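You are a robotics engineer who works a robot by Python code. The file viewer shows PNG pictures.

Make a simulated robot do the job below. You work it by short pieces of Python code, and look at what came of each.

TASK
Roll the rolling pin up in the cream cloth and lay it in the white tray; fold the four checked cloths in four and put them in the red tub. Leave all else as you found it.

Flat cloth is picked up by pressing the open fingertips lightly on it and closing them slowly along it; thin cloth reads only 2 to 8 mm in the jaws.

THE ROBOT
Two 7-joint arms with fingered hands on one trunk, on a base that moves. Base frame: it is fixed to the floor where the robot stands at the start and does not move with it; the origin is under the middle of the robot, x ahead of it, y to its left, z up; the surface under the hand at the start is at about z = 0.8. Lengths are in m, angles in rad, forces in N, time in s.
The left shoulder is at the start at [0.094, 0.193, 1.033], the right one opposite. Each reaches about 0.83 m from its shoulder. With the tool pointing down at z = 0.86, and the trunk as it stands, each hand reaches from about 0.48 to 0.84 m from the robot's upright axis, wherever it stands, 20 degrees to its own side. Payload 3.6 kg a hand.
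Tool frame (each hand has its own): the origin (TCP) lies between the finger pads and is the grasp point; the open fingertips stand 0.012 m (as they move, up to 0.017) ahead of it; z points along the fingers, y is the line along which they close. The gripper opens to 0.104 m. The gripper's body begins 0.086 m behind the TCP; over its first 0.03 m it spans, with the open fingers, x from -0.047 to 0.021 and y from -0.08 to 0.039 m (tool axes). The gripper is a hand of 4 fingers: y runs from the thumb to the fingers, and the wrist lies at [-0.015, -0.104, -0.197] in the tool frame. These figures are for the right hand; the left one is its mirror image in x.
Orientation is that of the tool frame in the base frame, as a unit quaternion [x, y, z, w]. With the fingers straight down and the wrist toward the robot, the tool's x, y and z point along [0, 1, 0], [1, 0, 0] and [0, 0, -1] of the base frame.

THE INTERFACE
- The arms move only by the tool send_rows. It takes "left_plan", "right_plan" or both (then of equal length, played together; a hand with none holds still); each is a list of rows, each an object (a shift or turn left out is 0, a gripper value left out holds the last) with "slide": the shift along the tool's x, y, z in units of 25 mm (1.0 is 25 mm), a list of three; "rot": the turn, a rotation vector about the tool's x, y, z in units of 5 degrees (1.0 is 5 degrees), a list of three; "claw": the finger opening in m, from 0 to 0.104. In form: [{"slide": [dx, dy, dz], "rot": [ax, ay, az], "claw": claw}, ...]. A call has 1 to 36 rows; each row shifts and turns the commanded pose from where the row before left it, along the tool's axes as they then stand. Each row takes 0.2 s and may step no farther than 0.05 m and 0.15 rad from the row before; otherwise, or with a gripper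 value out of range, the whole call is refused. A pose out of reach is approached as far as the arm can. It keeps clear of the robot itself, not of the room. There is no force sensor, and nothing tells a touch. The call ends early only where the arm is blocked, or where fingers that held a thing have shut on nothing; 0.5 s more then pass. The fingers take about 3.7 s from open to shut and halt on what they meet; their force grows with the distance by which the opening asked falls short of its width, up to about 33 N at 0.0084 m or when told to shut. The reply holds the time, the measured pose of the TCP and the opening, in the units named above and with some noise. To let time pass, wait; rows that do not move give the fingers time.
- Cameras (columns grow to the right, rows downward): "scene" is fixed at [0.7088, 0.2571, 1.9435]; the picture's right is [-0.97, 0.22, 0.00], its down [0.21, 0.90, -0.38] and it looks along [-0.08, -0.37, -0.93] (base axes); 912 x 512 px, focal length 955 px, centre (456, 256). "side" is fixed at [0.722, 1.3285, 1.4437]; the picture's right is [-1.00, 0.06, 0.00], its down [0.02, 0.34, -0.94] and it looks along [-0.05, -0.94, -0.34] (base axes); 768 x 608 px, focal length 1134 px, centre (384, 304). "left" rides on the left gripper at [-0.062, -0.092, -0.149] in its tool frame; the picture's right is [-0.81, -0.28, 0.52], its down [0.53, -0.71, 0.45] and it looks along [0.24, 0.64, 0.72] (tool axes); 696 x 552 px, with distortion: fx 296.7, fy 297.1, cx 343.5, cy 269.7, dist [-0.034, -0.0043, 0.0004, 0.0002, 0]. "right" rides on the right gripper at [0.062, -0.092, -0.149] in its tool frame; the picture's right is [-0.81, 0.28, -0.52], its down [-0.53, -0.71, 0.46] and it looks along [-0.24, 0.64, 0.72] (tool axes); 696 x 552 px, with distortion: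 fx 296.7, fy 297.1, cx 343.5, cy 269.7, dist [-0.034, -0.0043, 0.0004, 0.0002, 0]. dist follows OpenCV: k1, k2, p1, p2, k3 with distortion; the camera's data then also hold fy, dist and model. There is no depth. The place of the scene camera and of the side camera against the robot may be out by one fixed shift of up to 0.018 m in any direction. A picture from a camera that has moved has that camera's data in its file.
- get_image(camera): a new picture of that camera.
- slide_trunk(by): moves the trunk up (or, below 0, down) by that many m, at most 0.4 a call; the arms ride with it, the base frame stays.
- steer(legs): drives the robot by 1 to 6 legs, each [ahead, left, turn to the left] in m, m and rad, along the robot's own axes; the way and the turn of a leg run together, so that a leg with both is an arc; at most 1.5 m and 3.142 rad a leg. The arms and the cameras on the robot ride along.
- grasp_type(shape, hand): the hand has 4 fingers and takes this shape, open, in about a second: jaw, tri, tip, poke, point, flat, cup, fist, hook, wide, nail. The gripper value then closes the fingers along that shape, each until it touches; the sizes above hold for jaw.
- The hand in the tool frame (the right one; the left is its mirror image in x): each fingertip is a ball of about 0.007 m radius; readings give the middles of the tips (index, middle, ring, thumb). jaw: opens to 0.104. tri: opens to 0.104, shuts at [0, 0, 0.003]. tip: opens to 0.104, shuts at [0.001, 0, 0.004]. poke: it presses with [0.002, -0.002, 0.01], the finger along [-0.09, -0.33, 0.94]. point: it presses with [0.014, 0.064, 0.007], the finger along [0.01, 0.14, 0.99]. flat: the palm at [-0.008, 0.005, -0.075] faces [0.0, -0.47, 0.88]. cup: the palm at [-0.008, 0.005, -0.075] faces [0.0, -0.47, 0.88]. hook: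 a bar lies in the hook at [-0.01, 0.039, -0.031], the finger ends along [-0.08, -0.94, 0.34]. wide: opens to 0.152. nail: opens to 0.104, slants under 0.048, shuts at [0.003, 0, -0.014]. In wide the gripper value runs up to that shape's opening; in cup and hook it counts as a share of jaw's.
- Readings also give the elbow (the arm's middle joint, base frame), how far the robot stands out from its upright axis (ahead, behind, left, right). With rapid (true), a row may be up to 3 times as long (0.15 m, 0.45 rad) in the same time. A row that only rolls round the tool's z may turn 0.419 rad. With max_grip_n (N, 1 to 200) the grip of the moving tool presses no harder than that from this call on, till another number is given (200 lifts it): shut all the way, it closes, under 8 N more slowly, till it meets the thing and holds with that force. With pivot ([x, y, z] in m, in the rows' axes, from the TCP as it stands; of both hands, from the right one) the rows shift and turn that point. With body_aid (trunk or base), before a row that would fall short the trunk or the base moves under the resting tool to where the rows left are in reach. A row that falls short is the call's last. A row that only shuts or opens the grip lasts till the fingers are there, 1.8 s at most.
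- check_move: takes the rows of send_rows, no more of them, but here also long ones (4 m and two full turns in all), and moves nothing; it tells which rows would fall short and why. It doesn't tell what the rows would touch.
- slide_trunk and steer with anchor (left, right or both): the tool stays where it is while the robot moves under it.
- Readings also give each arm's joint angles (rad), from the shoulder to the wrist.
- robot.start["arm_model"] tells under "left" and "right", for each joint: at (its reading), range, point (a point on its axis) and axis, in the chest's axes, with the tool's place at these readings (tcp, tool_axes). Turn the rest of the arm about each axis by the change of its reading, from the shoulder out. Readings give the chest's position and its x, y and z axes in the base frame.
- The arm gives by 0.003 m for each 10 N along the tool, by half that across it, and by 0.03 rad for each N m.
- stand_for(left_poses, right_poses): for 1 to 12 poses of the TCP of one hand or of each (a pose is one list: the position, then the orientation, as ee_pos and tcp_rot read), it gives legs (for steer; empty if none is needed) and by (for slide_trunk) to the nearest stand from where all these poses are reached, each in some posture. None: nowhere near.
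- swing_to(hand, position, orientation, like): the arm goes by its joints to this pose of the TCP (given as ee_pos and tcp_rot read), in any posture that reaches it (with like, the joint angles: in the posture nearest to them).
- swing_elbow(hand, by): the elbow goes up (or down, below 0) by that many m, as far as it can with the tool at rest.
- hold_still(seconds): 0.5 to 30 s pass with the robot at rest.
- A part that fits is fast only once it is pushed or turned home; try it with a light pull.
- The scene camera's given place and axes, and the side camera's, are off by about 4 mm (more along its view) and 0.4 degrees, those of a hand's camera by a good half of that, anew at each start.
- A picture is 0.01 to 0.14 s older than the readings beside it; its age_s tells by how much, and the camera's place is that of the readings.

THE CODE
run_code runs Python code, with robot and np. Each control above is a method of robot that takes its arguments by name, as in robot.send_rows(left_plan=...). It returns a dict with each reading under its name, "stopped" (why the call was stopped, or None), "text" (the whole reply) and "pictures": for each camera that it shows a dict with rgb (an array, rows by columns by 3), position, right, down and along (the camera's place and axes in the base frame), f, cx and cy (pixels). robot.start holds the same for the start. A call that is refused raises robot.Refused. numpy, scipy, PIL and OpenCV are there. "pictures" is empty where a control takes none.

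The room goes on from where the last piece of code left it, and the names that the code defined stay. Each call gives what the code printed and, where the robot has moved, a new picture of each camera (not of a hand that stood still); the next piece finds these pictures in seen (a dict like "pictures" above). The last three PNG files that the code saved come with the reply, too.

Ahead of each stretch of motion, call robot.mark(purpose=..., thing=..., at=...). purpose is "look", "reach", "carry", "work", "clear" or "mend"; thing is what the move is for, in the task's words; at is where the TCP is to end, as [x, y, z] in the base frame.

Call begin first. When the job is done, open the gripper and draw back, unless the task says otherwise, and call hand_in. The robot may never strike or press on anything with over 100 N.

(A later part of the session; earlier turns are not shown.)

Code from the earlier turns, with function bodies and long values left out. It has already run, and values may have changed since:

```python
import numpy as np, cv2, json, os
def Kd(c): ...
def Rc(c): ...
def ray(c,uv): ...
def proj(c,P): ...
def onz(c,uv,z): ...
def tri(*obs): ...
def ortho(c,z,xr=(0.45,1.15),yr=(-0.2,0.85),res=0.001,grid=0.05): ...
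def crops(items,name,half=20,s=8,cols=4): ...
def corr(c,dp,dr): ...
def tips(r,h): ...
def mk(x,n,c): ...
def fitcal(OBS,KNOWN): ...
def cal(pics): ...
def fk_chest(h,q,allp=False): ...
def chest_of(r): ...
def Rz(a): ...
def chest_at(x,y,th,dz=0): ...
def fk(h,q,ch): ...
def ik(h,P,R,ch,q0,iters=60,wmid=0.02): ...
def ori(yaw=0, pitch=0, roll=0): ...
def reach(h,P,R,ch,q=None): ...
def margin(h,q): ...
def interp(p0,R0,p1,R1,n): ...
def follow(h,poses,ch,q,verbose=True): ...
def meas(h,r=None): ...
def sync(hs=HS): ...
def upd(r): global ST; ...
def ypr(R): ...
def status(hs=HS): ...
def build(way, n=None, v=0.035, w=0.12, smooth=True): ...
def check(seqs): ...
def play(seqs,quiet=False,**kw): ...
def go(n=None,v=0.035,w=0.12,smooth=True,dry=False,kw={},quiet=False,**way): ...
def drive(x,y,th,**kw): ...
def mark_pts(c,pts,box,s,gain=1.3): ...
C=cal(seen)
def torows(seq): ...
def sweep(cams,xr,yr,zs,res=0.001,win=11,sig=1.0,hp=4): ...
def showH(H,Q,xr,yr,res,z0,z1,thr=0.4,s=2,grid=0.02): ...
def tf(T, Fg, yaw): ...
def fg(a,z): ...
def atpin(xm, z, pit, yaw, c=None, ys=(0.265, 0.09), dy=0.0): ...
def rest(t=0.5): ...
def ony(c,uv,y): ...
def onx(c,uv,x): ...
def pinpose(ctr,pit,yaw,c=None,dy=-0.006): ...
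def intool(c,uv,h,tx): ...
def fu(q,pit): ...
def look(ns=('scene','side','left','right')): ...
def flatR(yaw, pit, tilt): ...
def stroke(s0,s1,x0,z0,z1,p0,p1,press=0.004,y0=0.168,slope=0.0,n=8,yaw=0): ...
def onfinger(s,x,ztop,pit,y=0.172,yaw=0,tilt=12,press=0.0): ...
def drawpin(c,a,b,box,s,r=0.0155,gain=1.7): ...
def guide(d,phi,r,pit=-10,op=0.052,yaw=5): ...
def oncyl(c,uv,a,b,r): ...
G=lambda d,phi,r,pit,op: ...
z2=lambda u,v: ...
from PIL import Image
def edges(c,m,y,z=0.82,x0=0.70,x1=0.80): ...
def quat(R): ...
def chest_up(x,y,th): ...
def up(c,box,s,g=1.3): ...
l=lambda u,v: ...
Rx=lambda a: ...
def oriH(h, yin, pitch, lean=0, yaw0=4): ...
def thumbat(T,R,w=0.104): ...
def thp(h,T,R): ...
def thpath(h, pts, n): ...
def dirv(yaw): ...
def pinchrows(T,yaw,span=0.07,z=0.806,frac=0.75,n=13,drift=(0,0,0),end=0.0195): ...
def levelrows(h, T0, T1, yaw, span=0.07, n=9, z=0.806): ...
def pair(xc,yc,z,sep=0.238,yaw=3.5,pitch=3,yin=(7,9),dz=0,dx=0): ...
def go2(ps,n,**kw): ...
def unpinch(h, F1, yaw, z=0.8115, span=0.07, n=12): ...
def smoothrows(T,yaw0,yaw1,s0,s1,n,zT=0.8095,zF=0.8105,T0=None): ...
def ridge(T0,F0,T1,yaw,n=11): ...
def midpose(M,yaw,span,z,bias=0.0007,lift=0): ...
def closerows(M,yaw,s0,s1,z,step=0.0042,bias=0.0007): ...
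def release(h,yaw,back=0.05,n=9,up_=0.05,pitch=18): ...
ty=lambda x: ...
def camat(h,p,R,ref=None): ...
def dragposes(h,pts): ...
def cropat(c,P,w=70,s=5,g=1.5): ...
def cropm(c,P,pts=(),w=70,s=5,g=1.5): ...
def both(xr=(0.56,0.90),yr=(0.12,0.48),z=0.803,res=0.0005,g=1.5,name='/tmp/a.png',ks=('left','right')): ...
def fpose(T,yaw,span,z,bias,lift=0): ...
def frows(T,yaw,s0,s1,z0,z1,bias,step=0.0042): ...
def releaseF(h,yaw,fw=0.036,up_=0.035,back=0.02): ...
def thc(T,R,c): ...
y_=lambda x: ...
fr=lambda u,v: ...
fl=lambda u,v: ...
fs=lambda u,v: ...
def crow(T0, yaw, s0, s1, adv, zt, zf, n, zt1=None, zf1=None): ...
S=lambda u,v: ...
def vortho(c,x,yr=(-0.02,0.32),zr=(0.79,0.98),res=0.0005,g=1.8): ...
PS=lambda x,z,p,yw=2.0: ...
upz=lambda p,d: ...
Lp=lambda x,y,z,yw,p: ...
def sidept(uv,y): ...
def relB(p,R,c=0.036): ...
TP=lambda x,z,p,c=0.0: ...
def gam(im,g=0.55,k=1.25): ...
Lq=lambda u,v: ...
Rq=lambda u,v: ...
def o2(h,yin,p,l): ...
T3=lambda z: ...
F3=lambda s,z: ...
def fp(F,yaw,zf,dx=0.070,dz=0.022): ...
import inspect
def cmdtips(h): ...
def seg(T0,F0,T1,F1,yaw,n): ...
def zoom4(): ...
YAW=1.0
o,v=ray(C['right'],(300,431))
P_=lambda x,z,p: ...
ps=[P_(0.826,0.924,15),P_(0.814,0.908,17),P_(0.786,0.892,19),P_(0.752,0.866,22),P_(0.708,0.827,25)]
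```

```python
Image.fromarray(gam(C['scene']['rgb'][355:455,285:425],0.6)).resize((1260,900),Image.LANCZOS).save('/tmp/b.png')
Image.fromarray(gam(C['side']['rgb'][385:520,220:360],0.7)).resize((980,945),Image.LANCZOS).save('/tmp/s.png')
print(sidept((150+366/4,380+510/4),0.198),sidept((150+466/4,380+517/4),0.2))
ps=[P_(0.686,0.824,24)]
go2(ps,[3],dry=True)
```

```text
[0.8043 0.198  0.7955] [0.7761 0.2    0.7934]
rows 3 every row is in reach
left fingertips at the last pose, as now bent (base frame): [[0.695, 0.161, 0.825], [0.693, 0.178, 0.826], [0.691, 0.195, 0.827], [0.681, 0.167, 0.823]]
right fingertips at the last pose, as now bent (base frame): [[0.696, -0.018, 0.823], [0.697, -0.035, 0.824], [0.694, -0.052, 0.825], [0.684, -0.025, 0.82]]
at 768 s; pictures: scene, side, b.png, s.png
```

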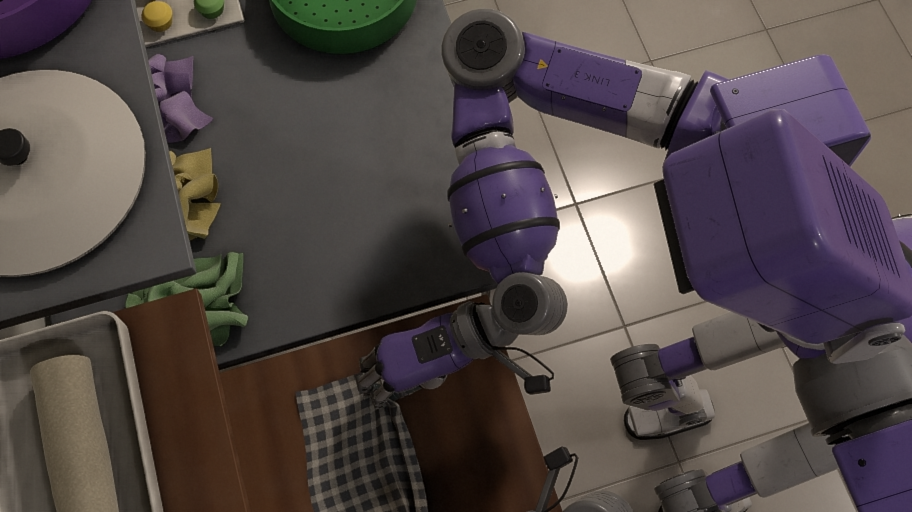

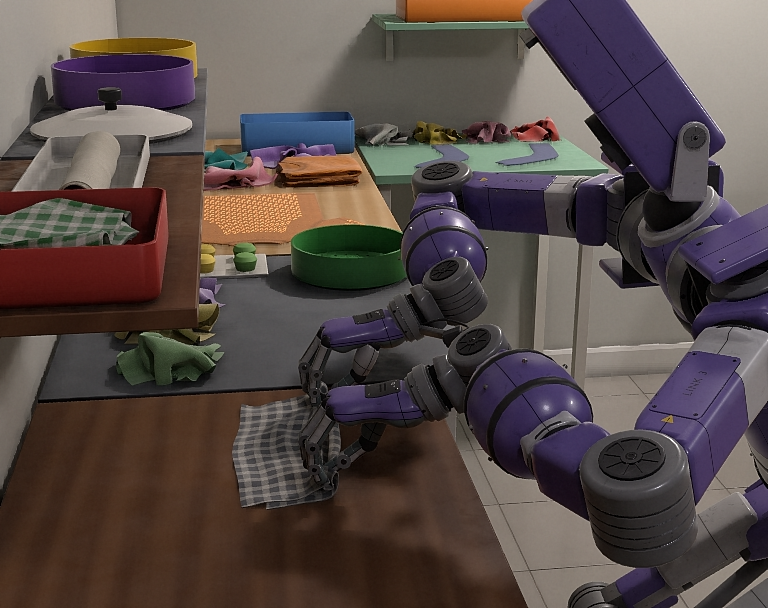

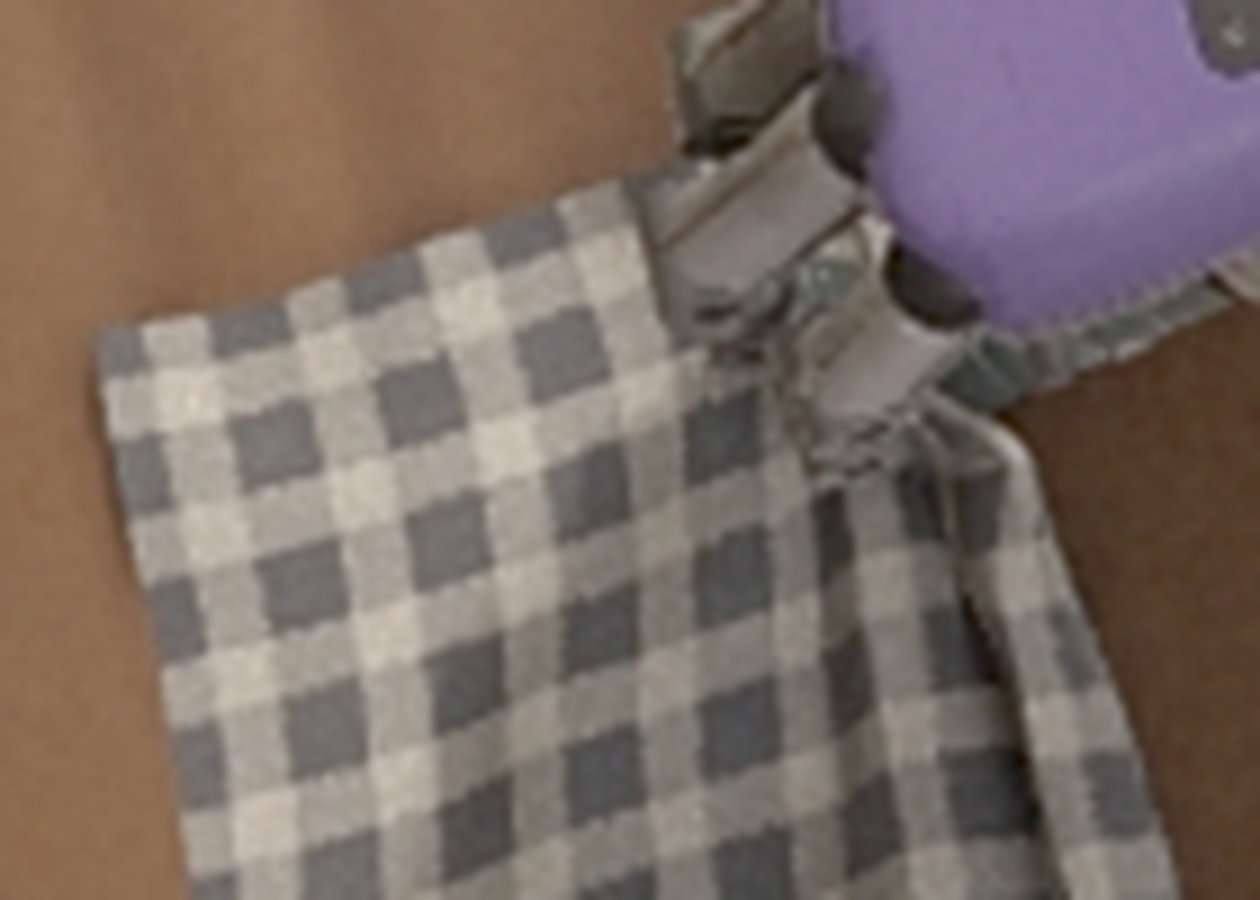

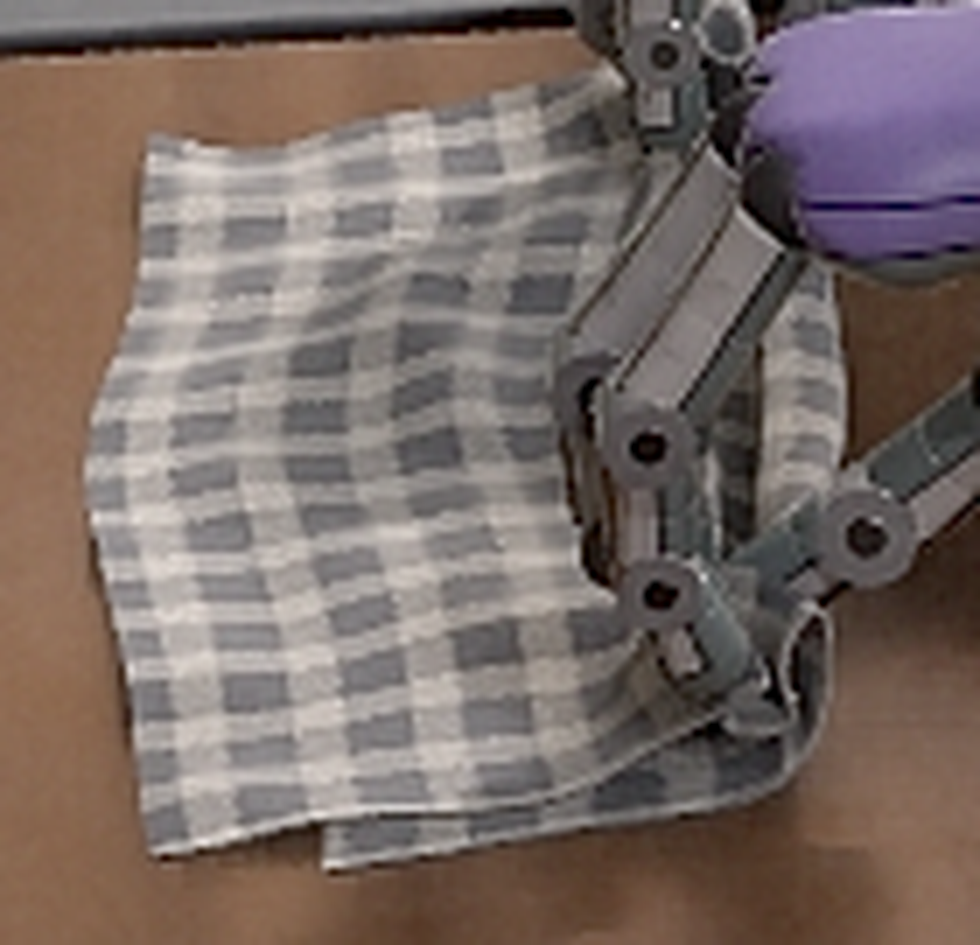

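```python
robot.mark(purpose='work',thing='grey checked cloth',at=[0.682,0.167,0.823])
go2([P_(0.684,0.823,24)],[4])
look()
Image.fromarray(gam(C['side']['rgb'][385:520,240:400],0.7)).resize((1120,945),Image.LANCZOS).save('/tmp/s.png')
Image.fromarray(gam(C['scene']['rgb'][355:512,300:470],0.6)).resize((1020,942),Image.LANCZOS).save('/tmp/b.png')
```

```text
rows 4
t=769.0 stopped=None base=[0.159, 0.0266, 0.069]
  left [0.6817 0.1672 0.8229] ypr [-2.1 24.1  0. ] meas-cmd mm [-0.6 -0.8 -0.1] deg [ 0.  -0.1 -0.1] w 0.0079 q [ 1.75  0.9  -1.36  2.39  0.23 -1.42  1.37] elb [0.424, 0.465, 0.941]
  right [ 0.6862 -0.0243  0.8221] ypr [ 5.1 24.2  0.2] meas-cmd mm [ 0.5 -0.3 -0.9] deg [ 0.2 -0.2  0.2] w 0.0037 q [ 2.16  0.77 -1.82  2.39 -2.87  1.52 -1.4 ] elb [0.519, -0.34, 1.013]
at 769 s; pictures: scene, right, left, side, s.png, b.png
```

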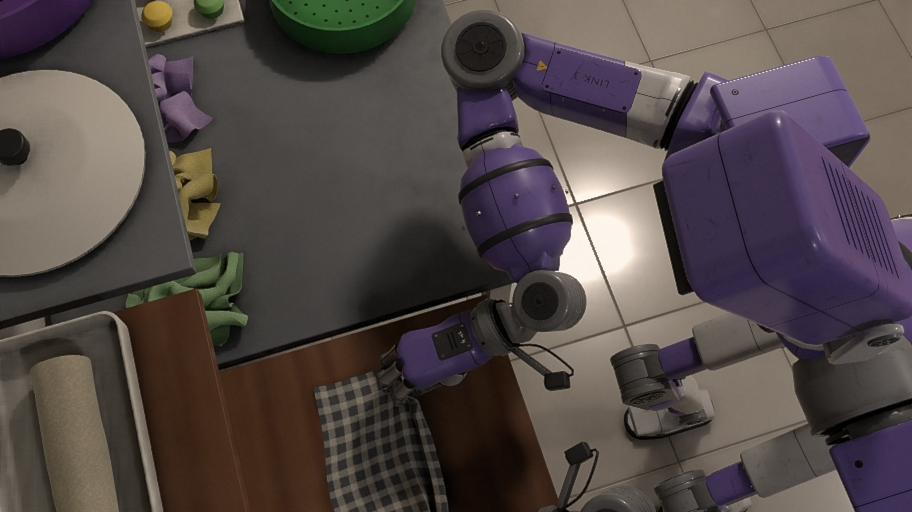

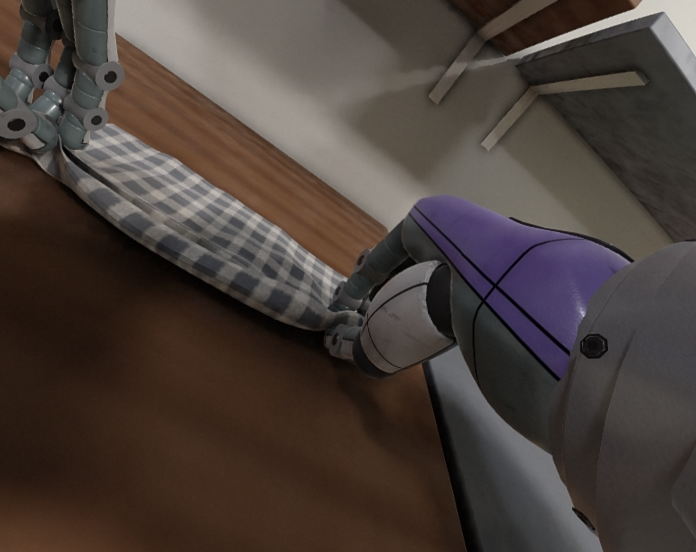

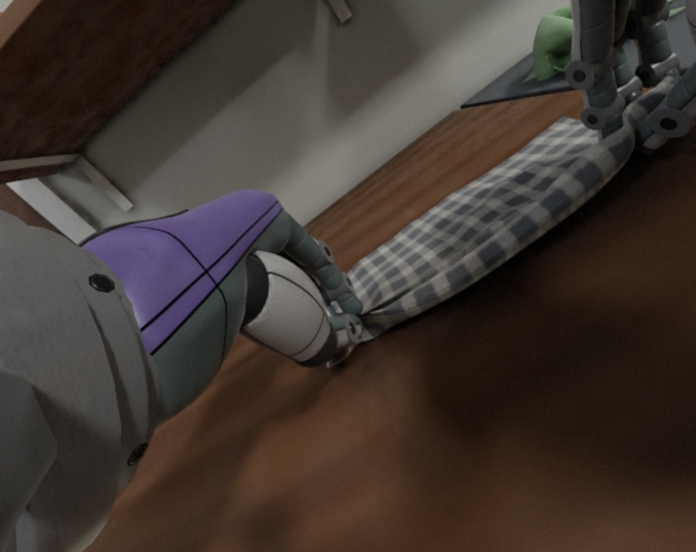

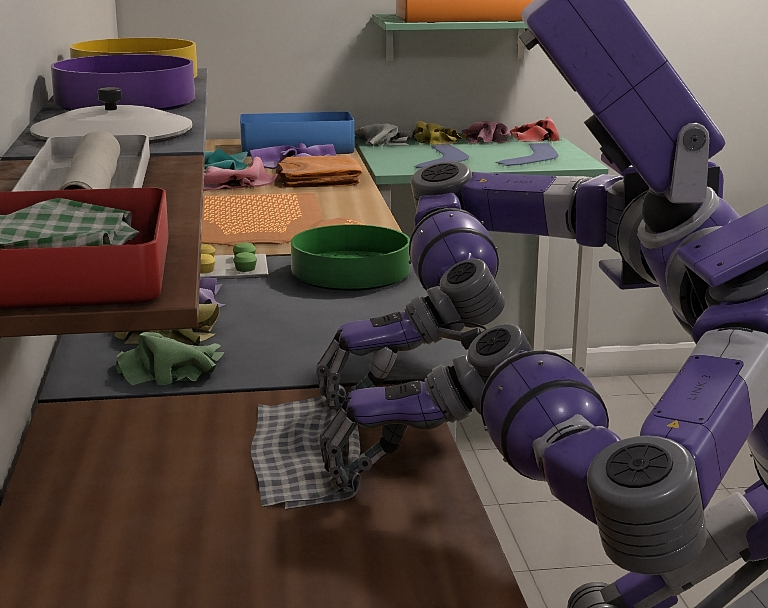

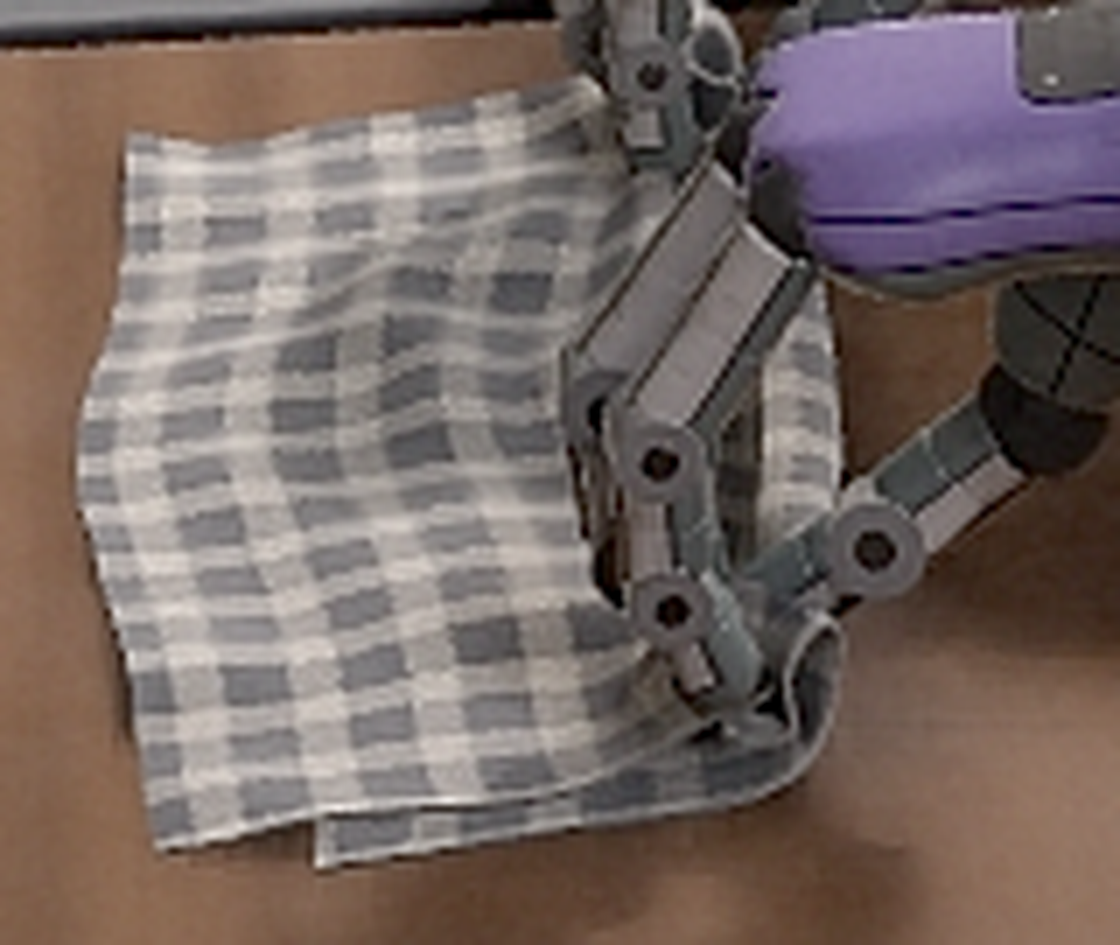

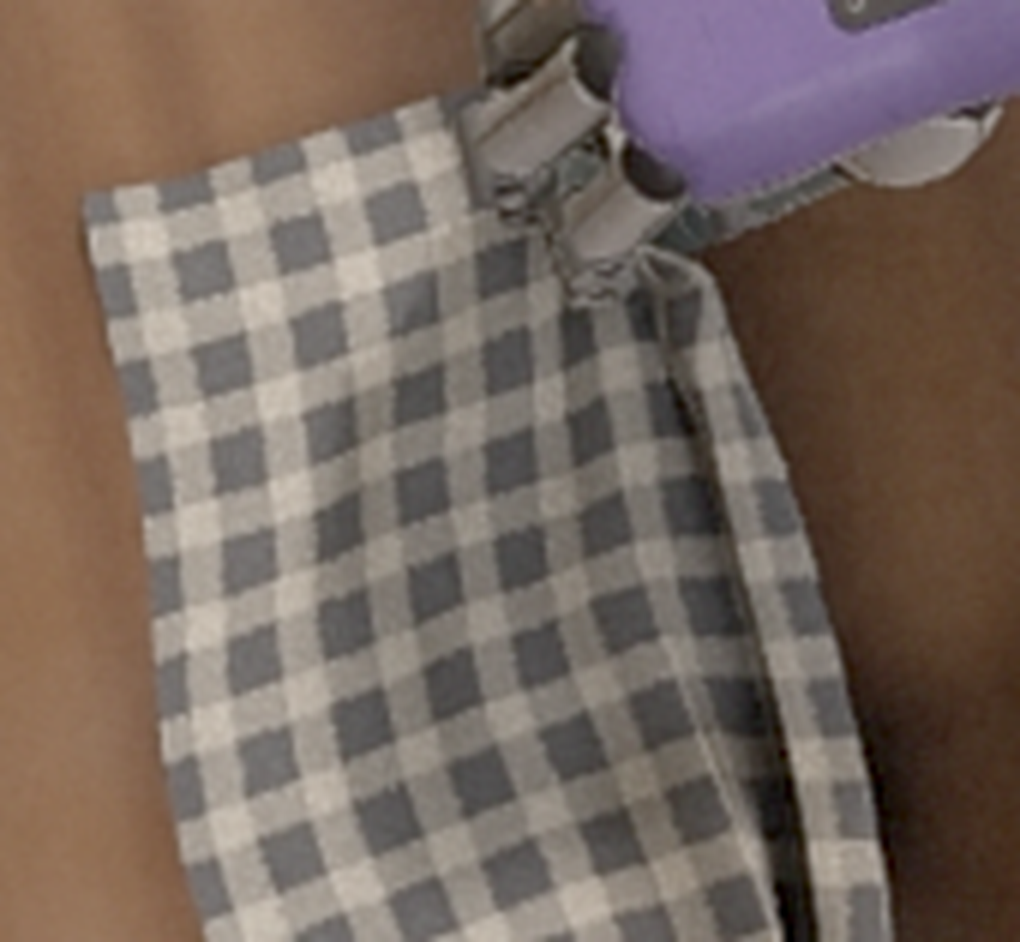

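```python
robot.mark(purpose='mend',thing='grey checked cloth',at=[0.803,0.167,0.879])
ps=[P_(0.715,0.862,24),P_(0.755,0.898,25),P_(0.805,0.924,27),P_(0.880,0.922,30),P_(0.872,0.905,32),P_(0.842,0.893,33),P_(0.805,0.880,33)]
n=[3,3,3,5,3,3,3]
go2(ps,n,dry=True)
```

```text
rows 23 every row is in reach
left fingertips at the last pose, as now bent (base frame): [[0.814, 0.161, 0.883], [0.812, 0.179, 0.883], [0.81, 0.196, 0.884], [0.8, 0.167, 0.878]]
right fingertips at the last pose, as now bent (base frame): [[0.815, -0.018, 0.881], [0.816, -0.035, 0.881], [0.813, -0.052, 0.882], [0.804, -0.025, 0.875]]
at 769 s; pictures: scene, side
```

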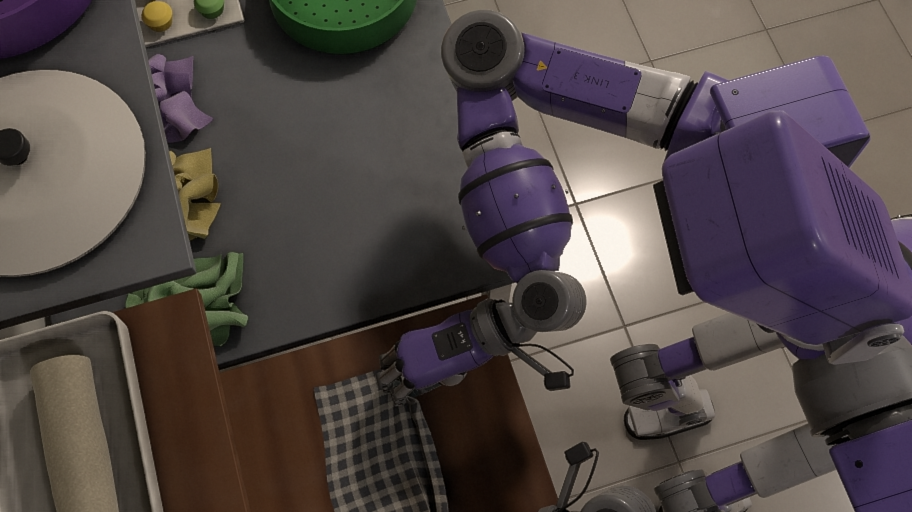

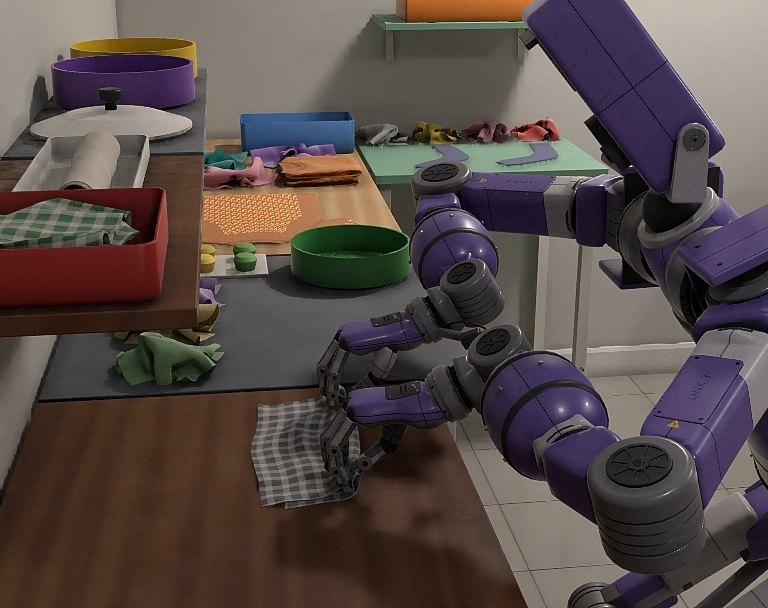

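```python
ps=[P_(0.712,0.864,24),P_(0.748,0.902,25),P_(0.800,0.930,27),P_(0.880,0.926,30),P_(0.873,0.907,32),P_(0.842,0.894,33),P_(0.805,0.881,33)]
go2(ps,n)
look()
Image.fromarray(gam(C['side']['rgb'][385:520,140:300],0.7)).resize((1120,945),Image.LANCZOS).save('/tmp/s.png')
Image.fromarray(np.hstack([gam(C['left']['rgb'][60:480,280:696],0.7),gam(C['right']['rgb'][60:480,0:416],0.7)])).resize((1664,840),Image.LANCZOS).save('/tmp/h.png')
```

```text
rows 23
t=774.0 stopped=None base=[0.159, 0.0267, 0.069]
  left [0.8032 0.1677 0.8803] ypr [-2.  32.9 -0.1] meas-cmd mm [-0.1 -0.3 -0.7] deg [-0.1  0.1 -0. ] w 0.0079 q [ 1.85  0.77 -1.29  2.01  0.23 -1.18  1.26] elb [0.462, 0.437, 0.956]
  right [ 0.8071 -0.0245  0.8805] ypr [ 5.  33.   0.5] meas-cmd mm [ 0.4 -0.5 -0.5] deg [0.4 0.  0.3] w 0.0037 q [ 2.31  0.72 -1.84  2.04 -2.86  1.22 -1.46] elb [0.528, -0.327, 1.05]
at 774 s; pictures: scene, right, left, side, s.png, h.png
```

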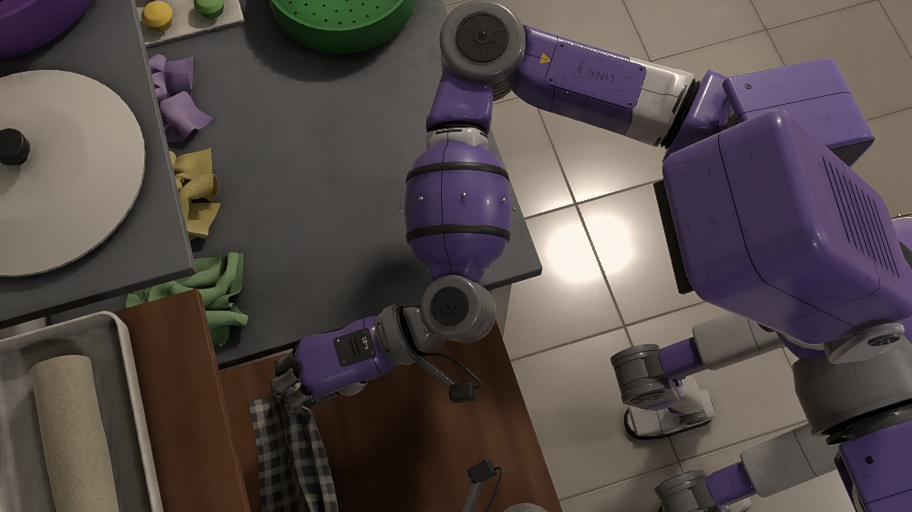

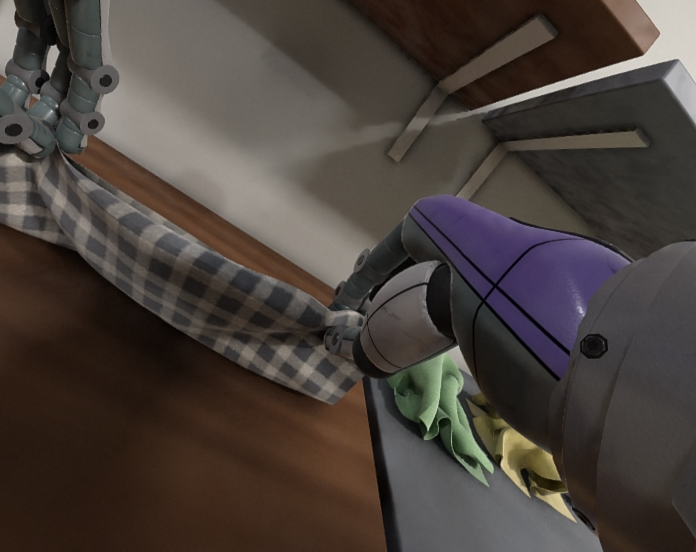

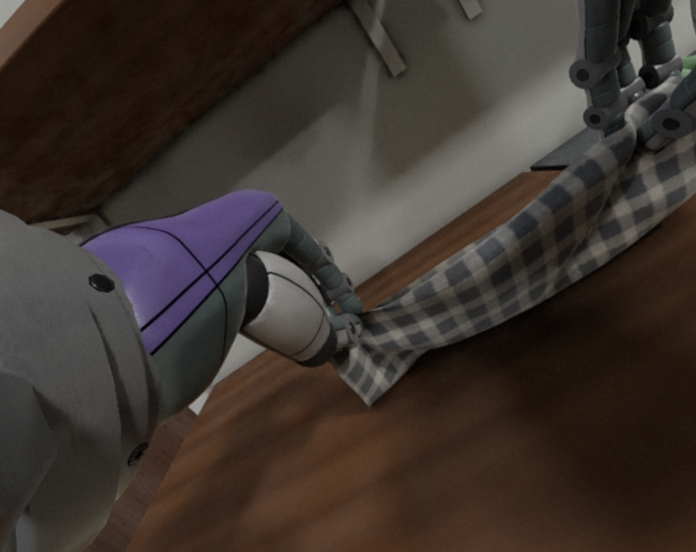

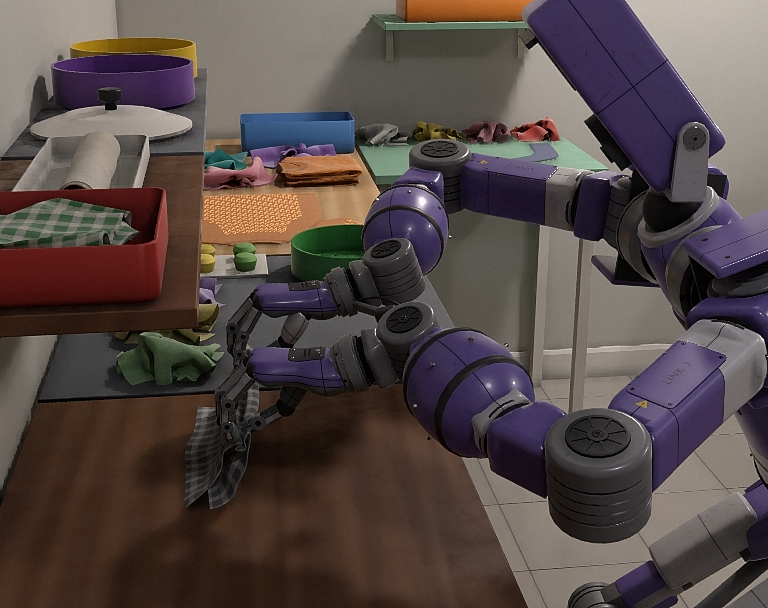

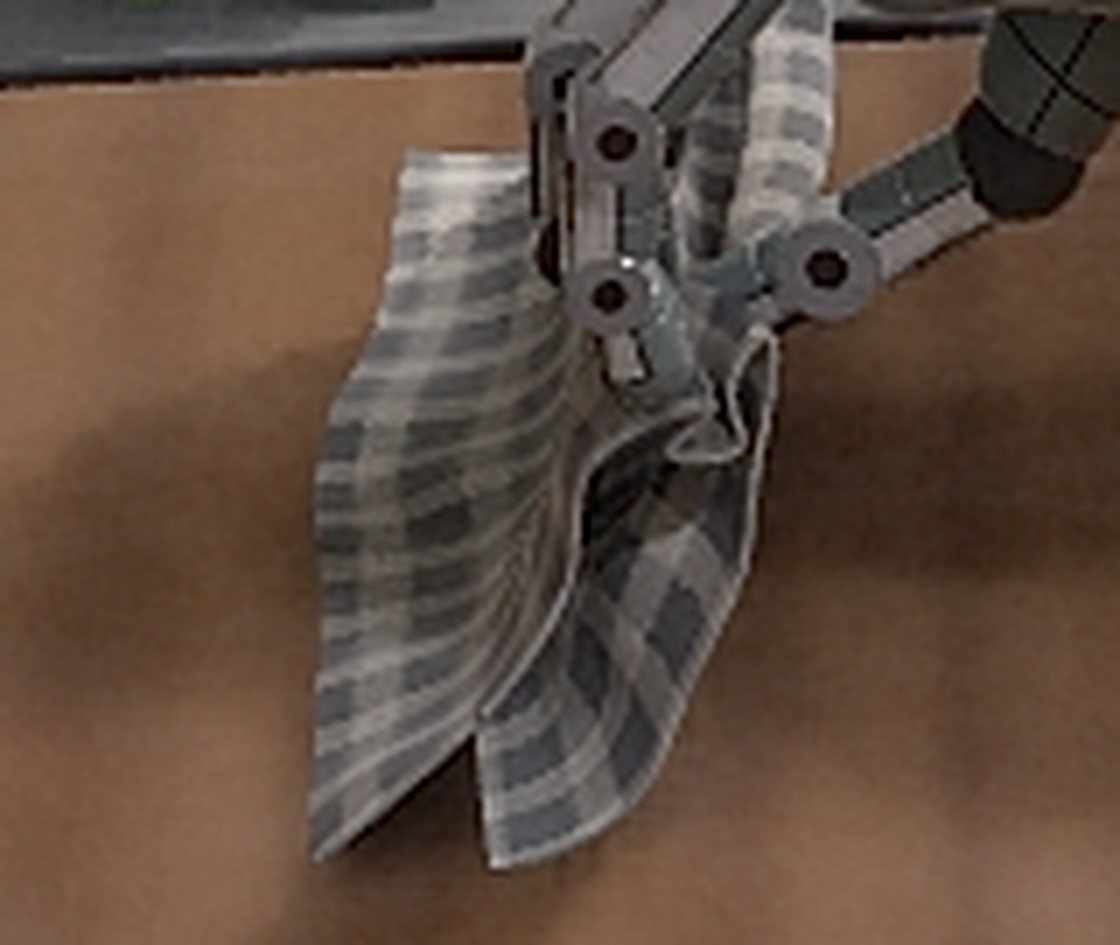

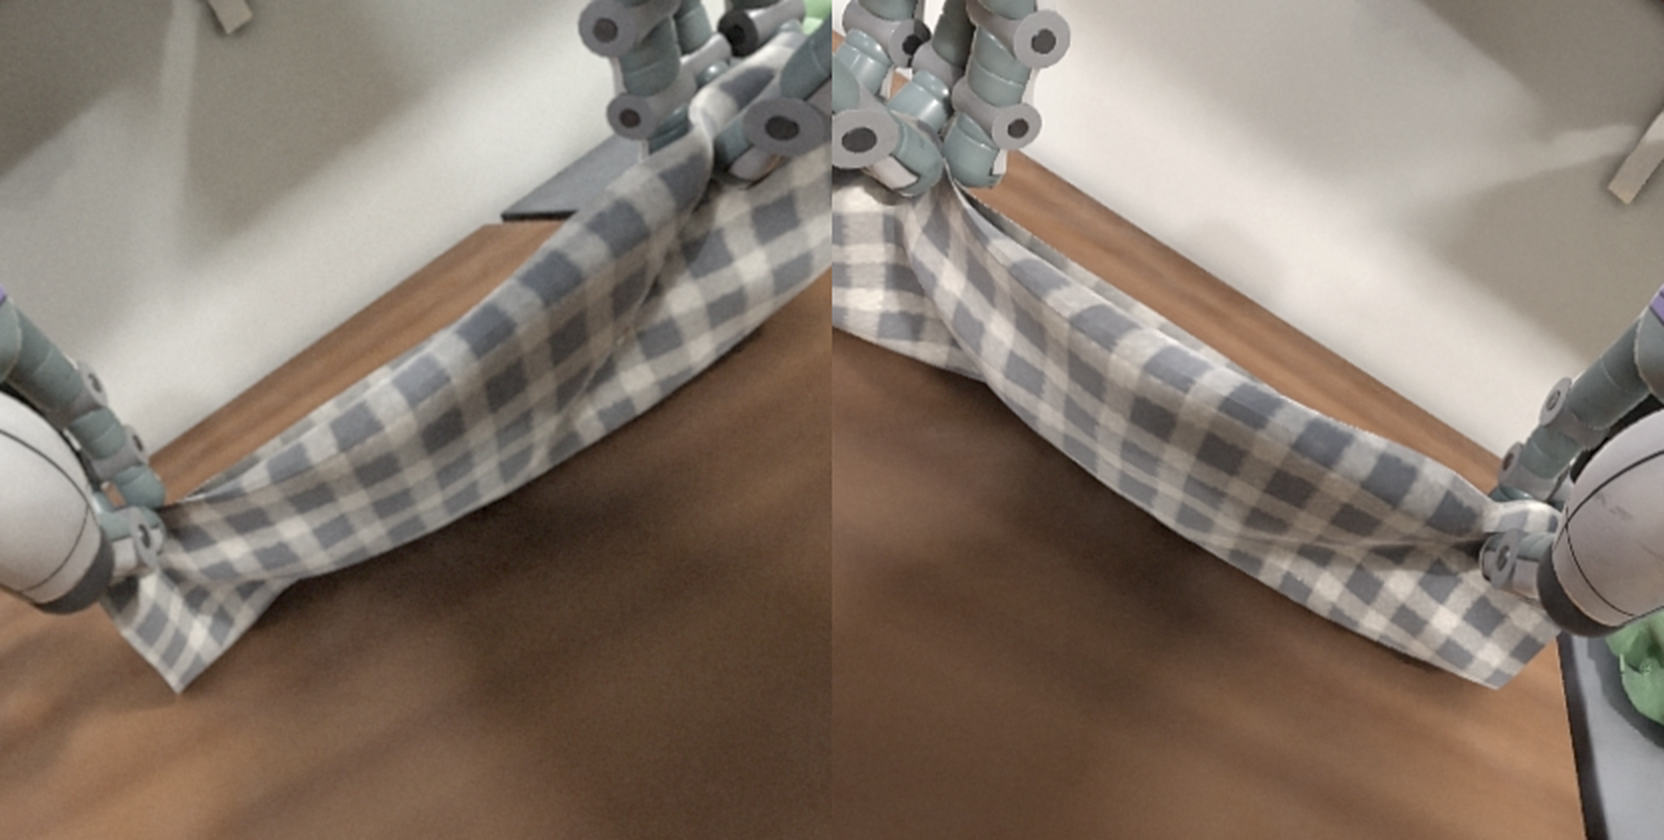

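```python
print('R bottom',onz(C['right'],(333,403),0.802))
print('L bottom',onz(C['left'],(369,406),0.802))
print('L top side',onz(C['side'],(140+315/7,385+860/7),0.802),'L bot side',onz(C['side'],(140+490/7,385+865/7),0.802),'R top side',onz(C['side'],(140+408/7,385+152/7),0.802),'R top scene',onz(C['scene'],(250,401),0.802))
Image.fromarray(gam(C['right']['rgb'][290:430,240:400],0.7)).resize((1120,980),Image.LANCZOS).save('/tmp/b.png')
Image.fromarray(gam(C['scene']['rgb'][355:512,220:390],0.6)).resize((1020,942),Image.LANCZOS).save('/tmp/a.png')
```

```text
R bottom [ 0.8476 -0.0717  0.802 ]
L bottom [0.8217 0.2018 0.802 ]
L top side [0.8666 0.2064 0.802 ] L bot side [0.8385 0.2096 0.802 ] R top side [ 0.8772 -0.061   0.802 ] R top scene [ 0.8758 -0.0617  0.802 ]
at 774 s; pictures: b.png, a.png
```

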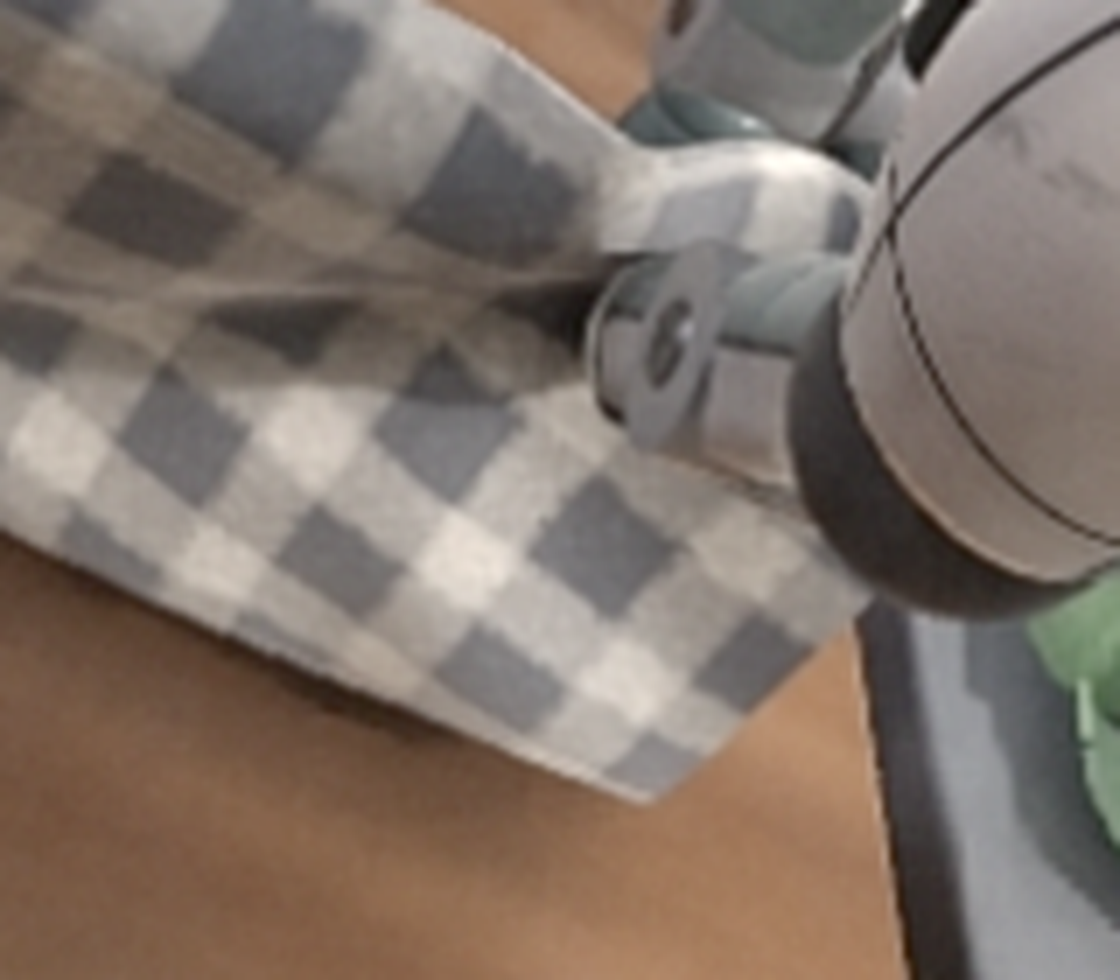

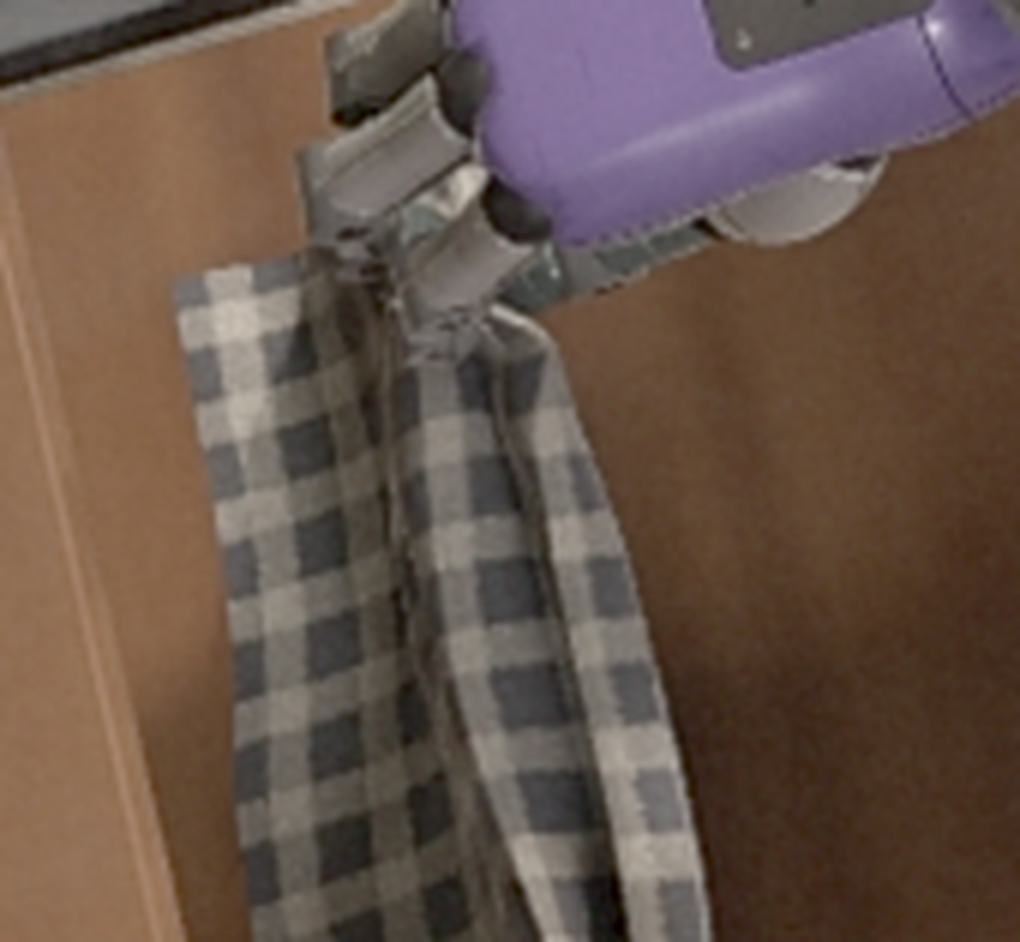

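```python
robot.mark(purpose='work',thing='grey checked cloth',at=[0.698,0.167,0.828])
ps=[P_(0.768,0.866,33),P_(0.732,0.850,32),P_(0.700,0.830,29)]
go2(ps,[3,3,4],dry=True)
go2(ps,[3,3,4])
look()
Image.fromarray(gam(C['side']['rgb'][385:520,220:380],0.7)).resize((1120,945),Image.LANCZOS).save('/tmp/s.png')
```

```text
rows 10 every row is in reach
left fingertips at the last pose, as now bent (base frame): [[0.709, 0.162, 0.832], [0.707, 0.179, 0.832], [0.705, 0.196, 0.833], [0.696, 0.167, 0.829]]
right fingertips at the last pose, as now bent (base frame): [[0.71, -0.017, 0.83], [0.711, -0.034, 0.831], [0.708, -0.052, 0.831], [0.698, -0.025, 0.825]]
rows 10
t=776.5 stopped=None base=[0.159, 0.0266, 0.069]
  left [0.6982 0.1681 0.8301] ypr [-2.1 29.   0.2] meas-cmd mm [-0.1  0.1  0.1] deg [ 0.2  0.  -0. ] w 0.0079 q [ 1.7   0.9  -1.34  2.36  0.11 -1.38  1.37] elb [0.422, 0.464, 0.933]
  right [ 0.702  -0.0242  0.83  ] ypr [ 4.8 29.   0.4] meas-cmd mm [ 0.3 -0.2  0. ] deg [ 0.3  0.1 -0.1] w 0.0037 q [ 2.67  0.5  -2.41  2.36 -2.86  1.4  -0.87] elb [0.535, -0.274, 1.141]
at 777 s; pictures: scene, right, left, side, s.png
```

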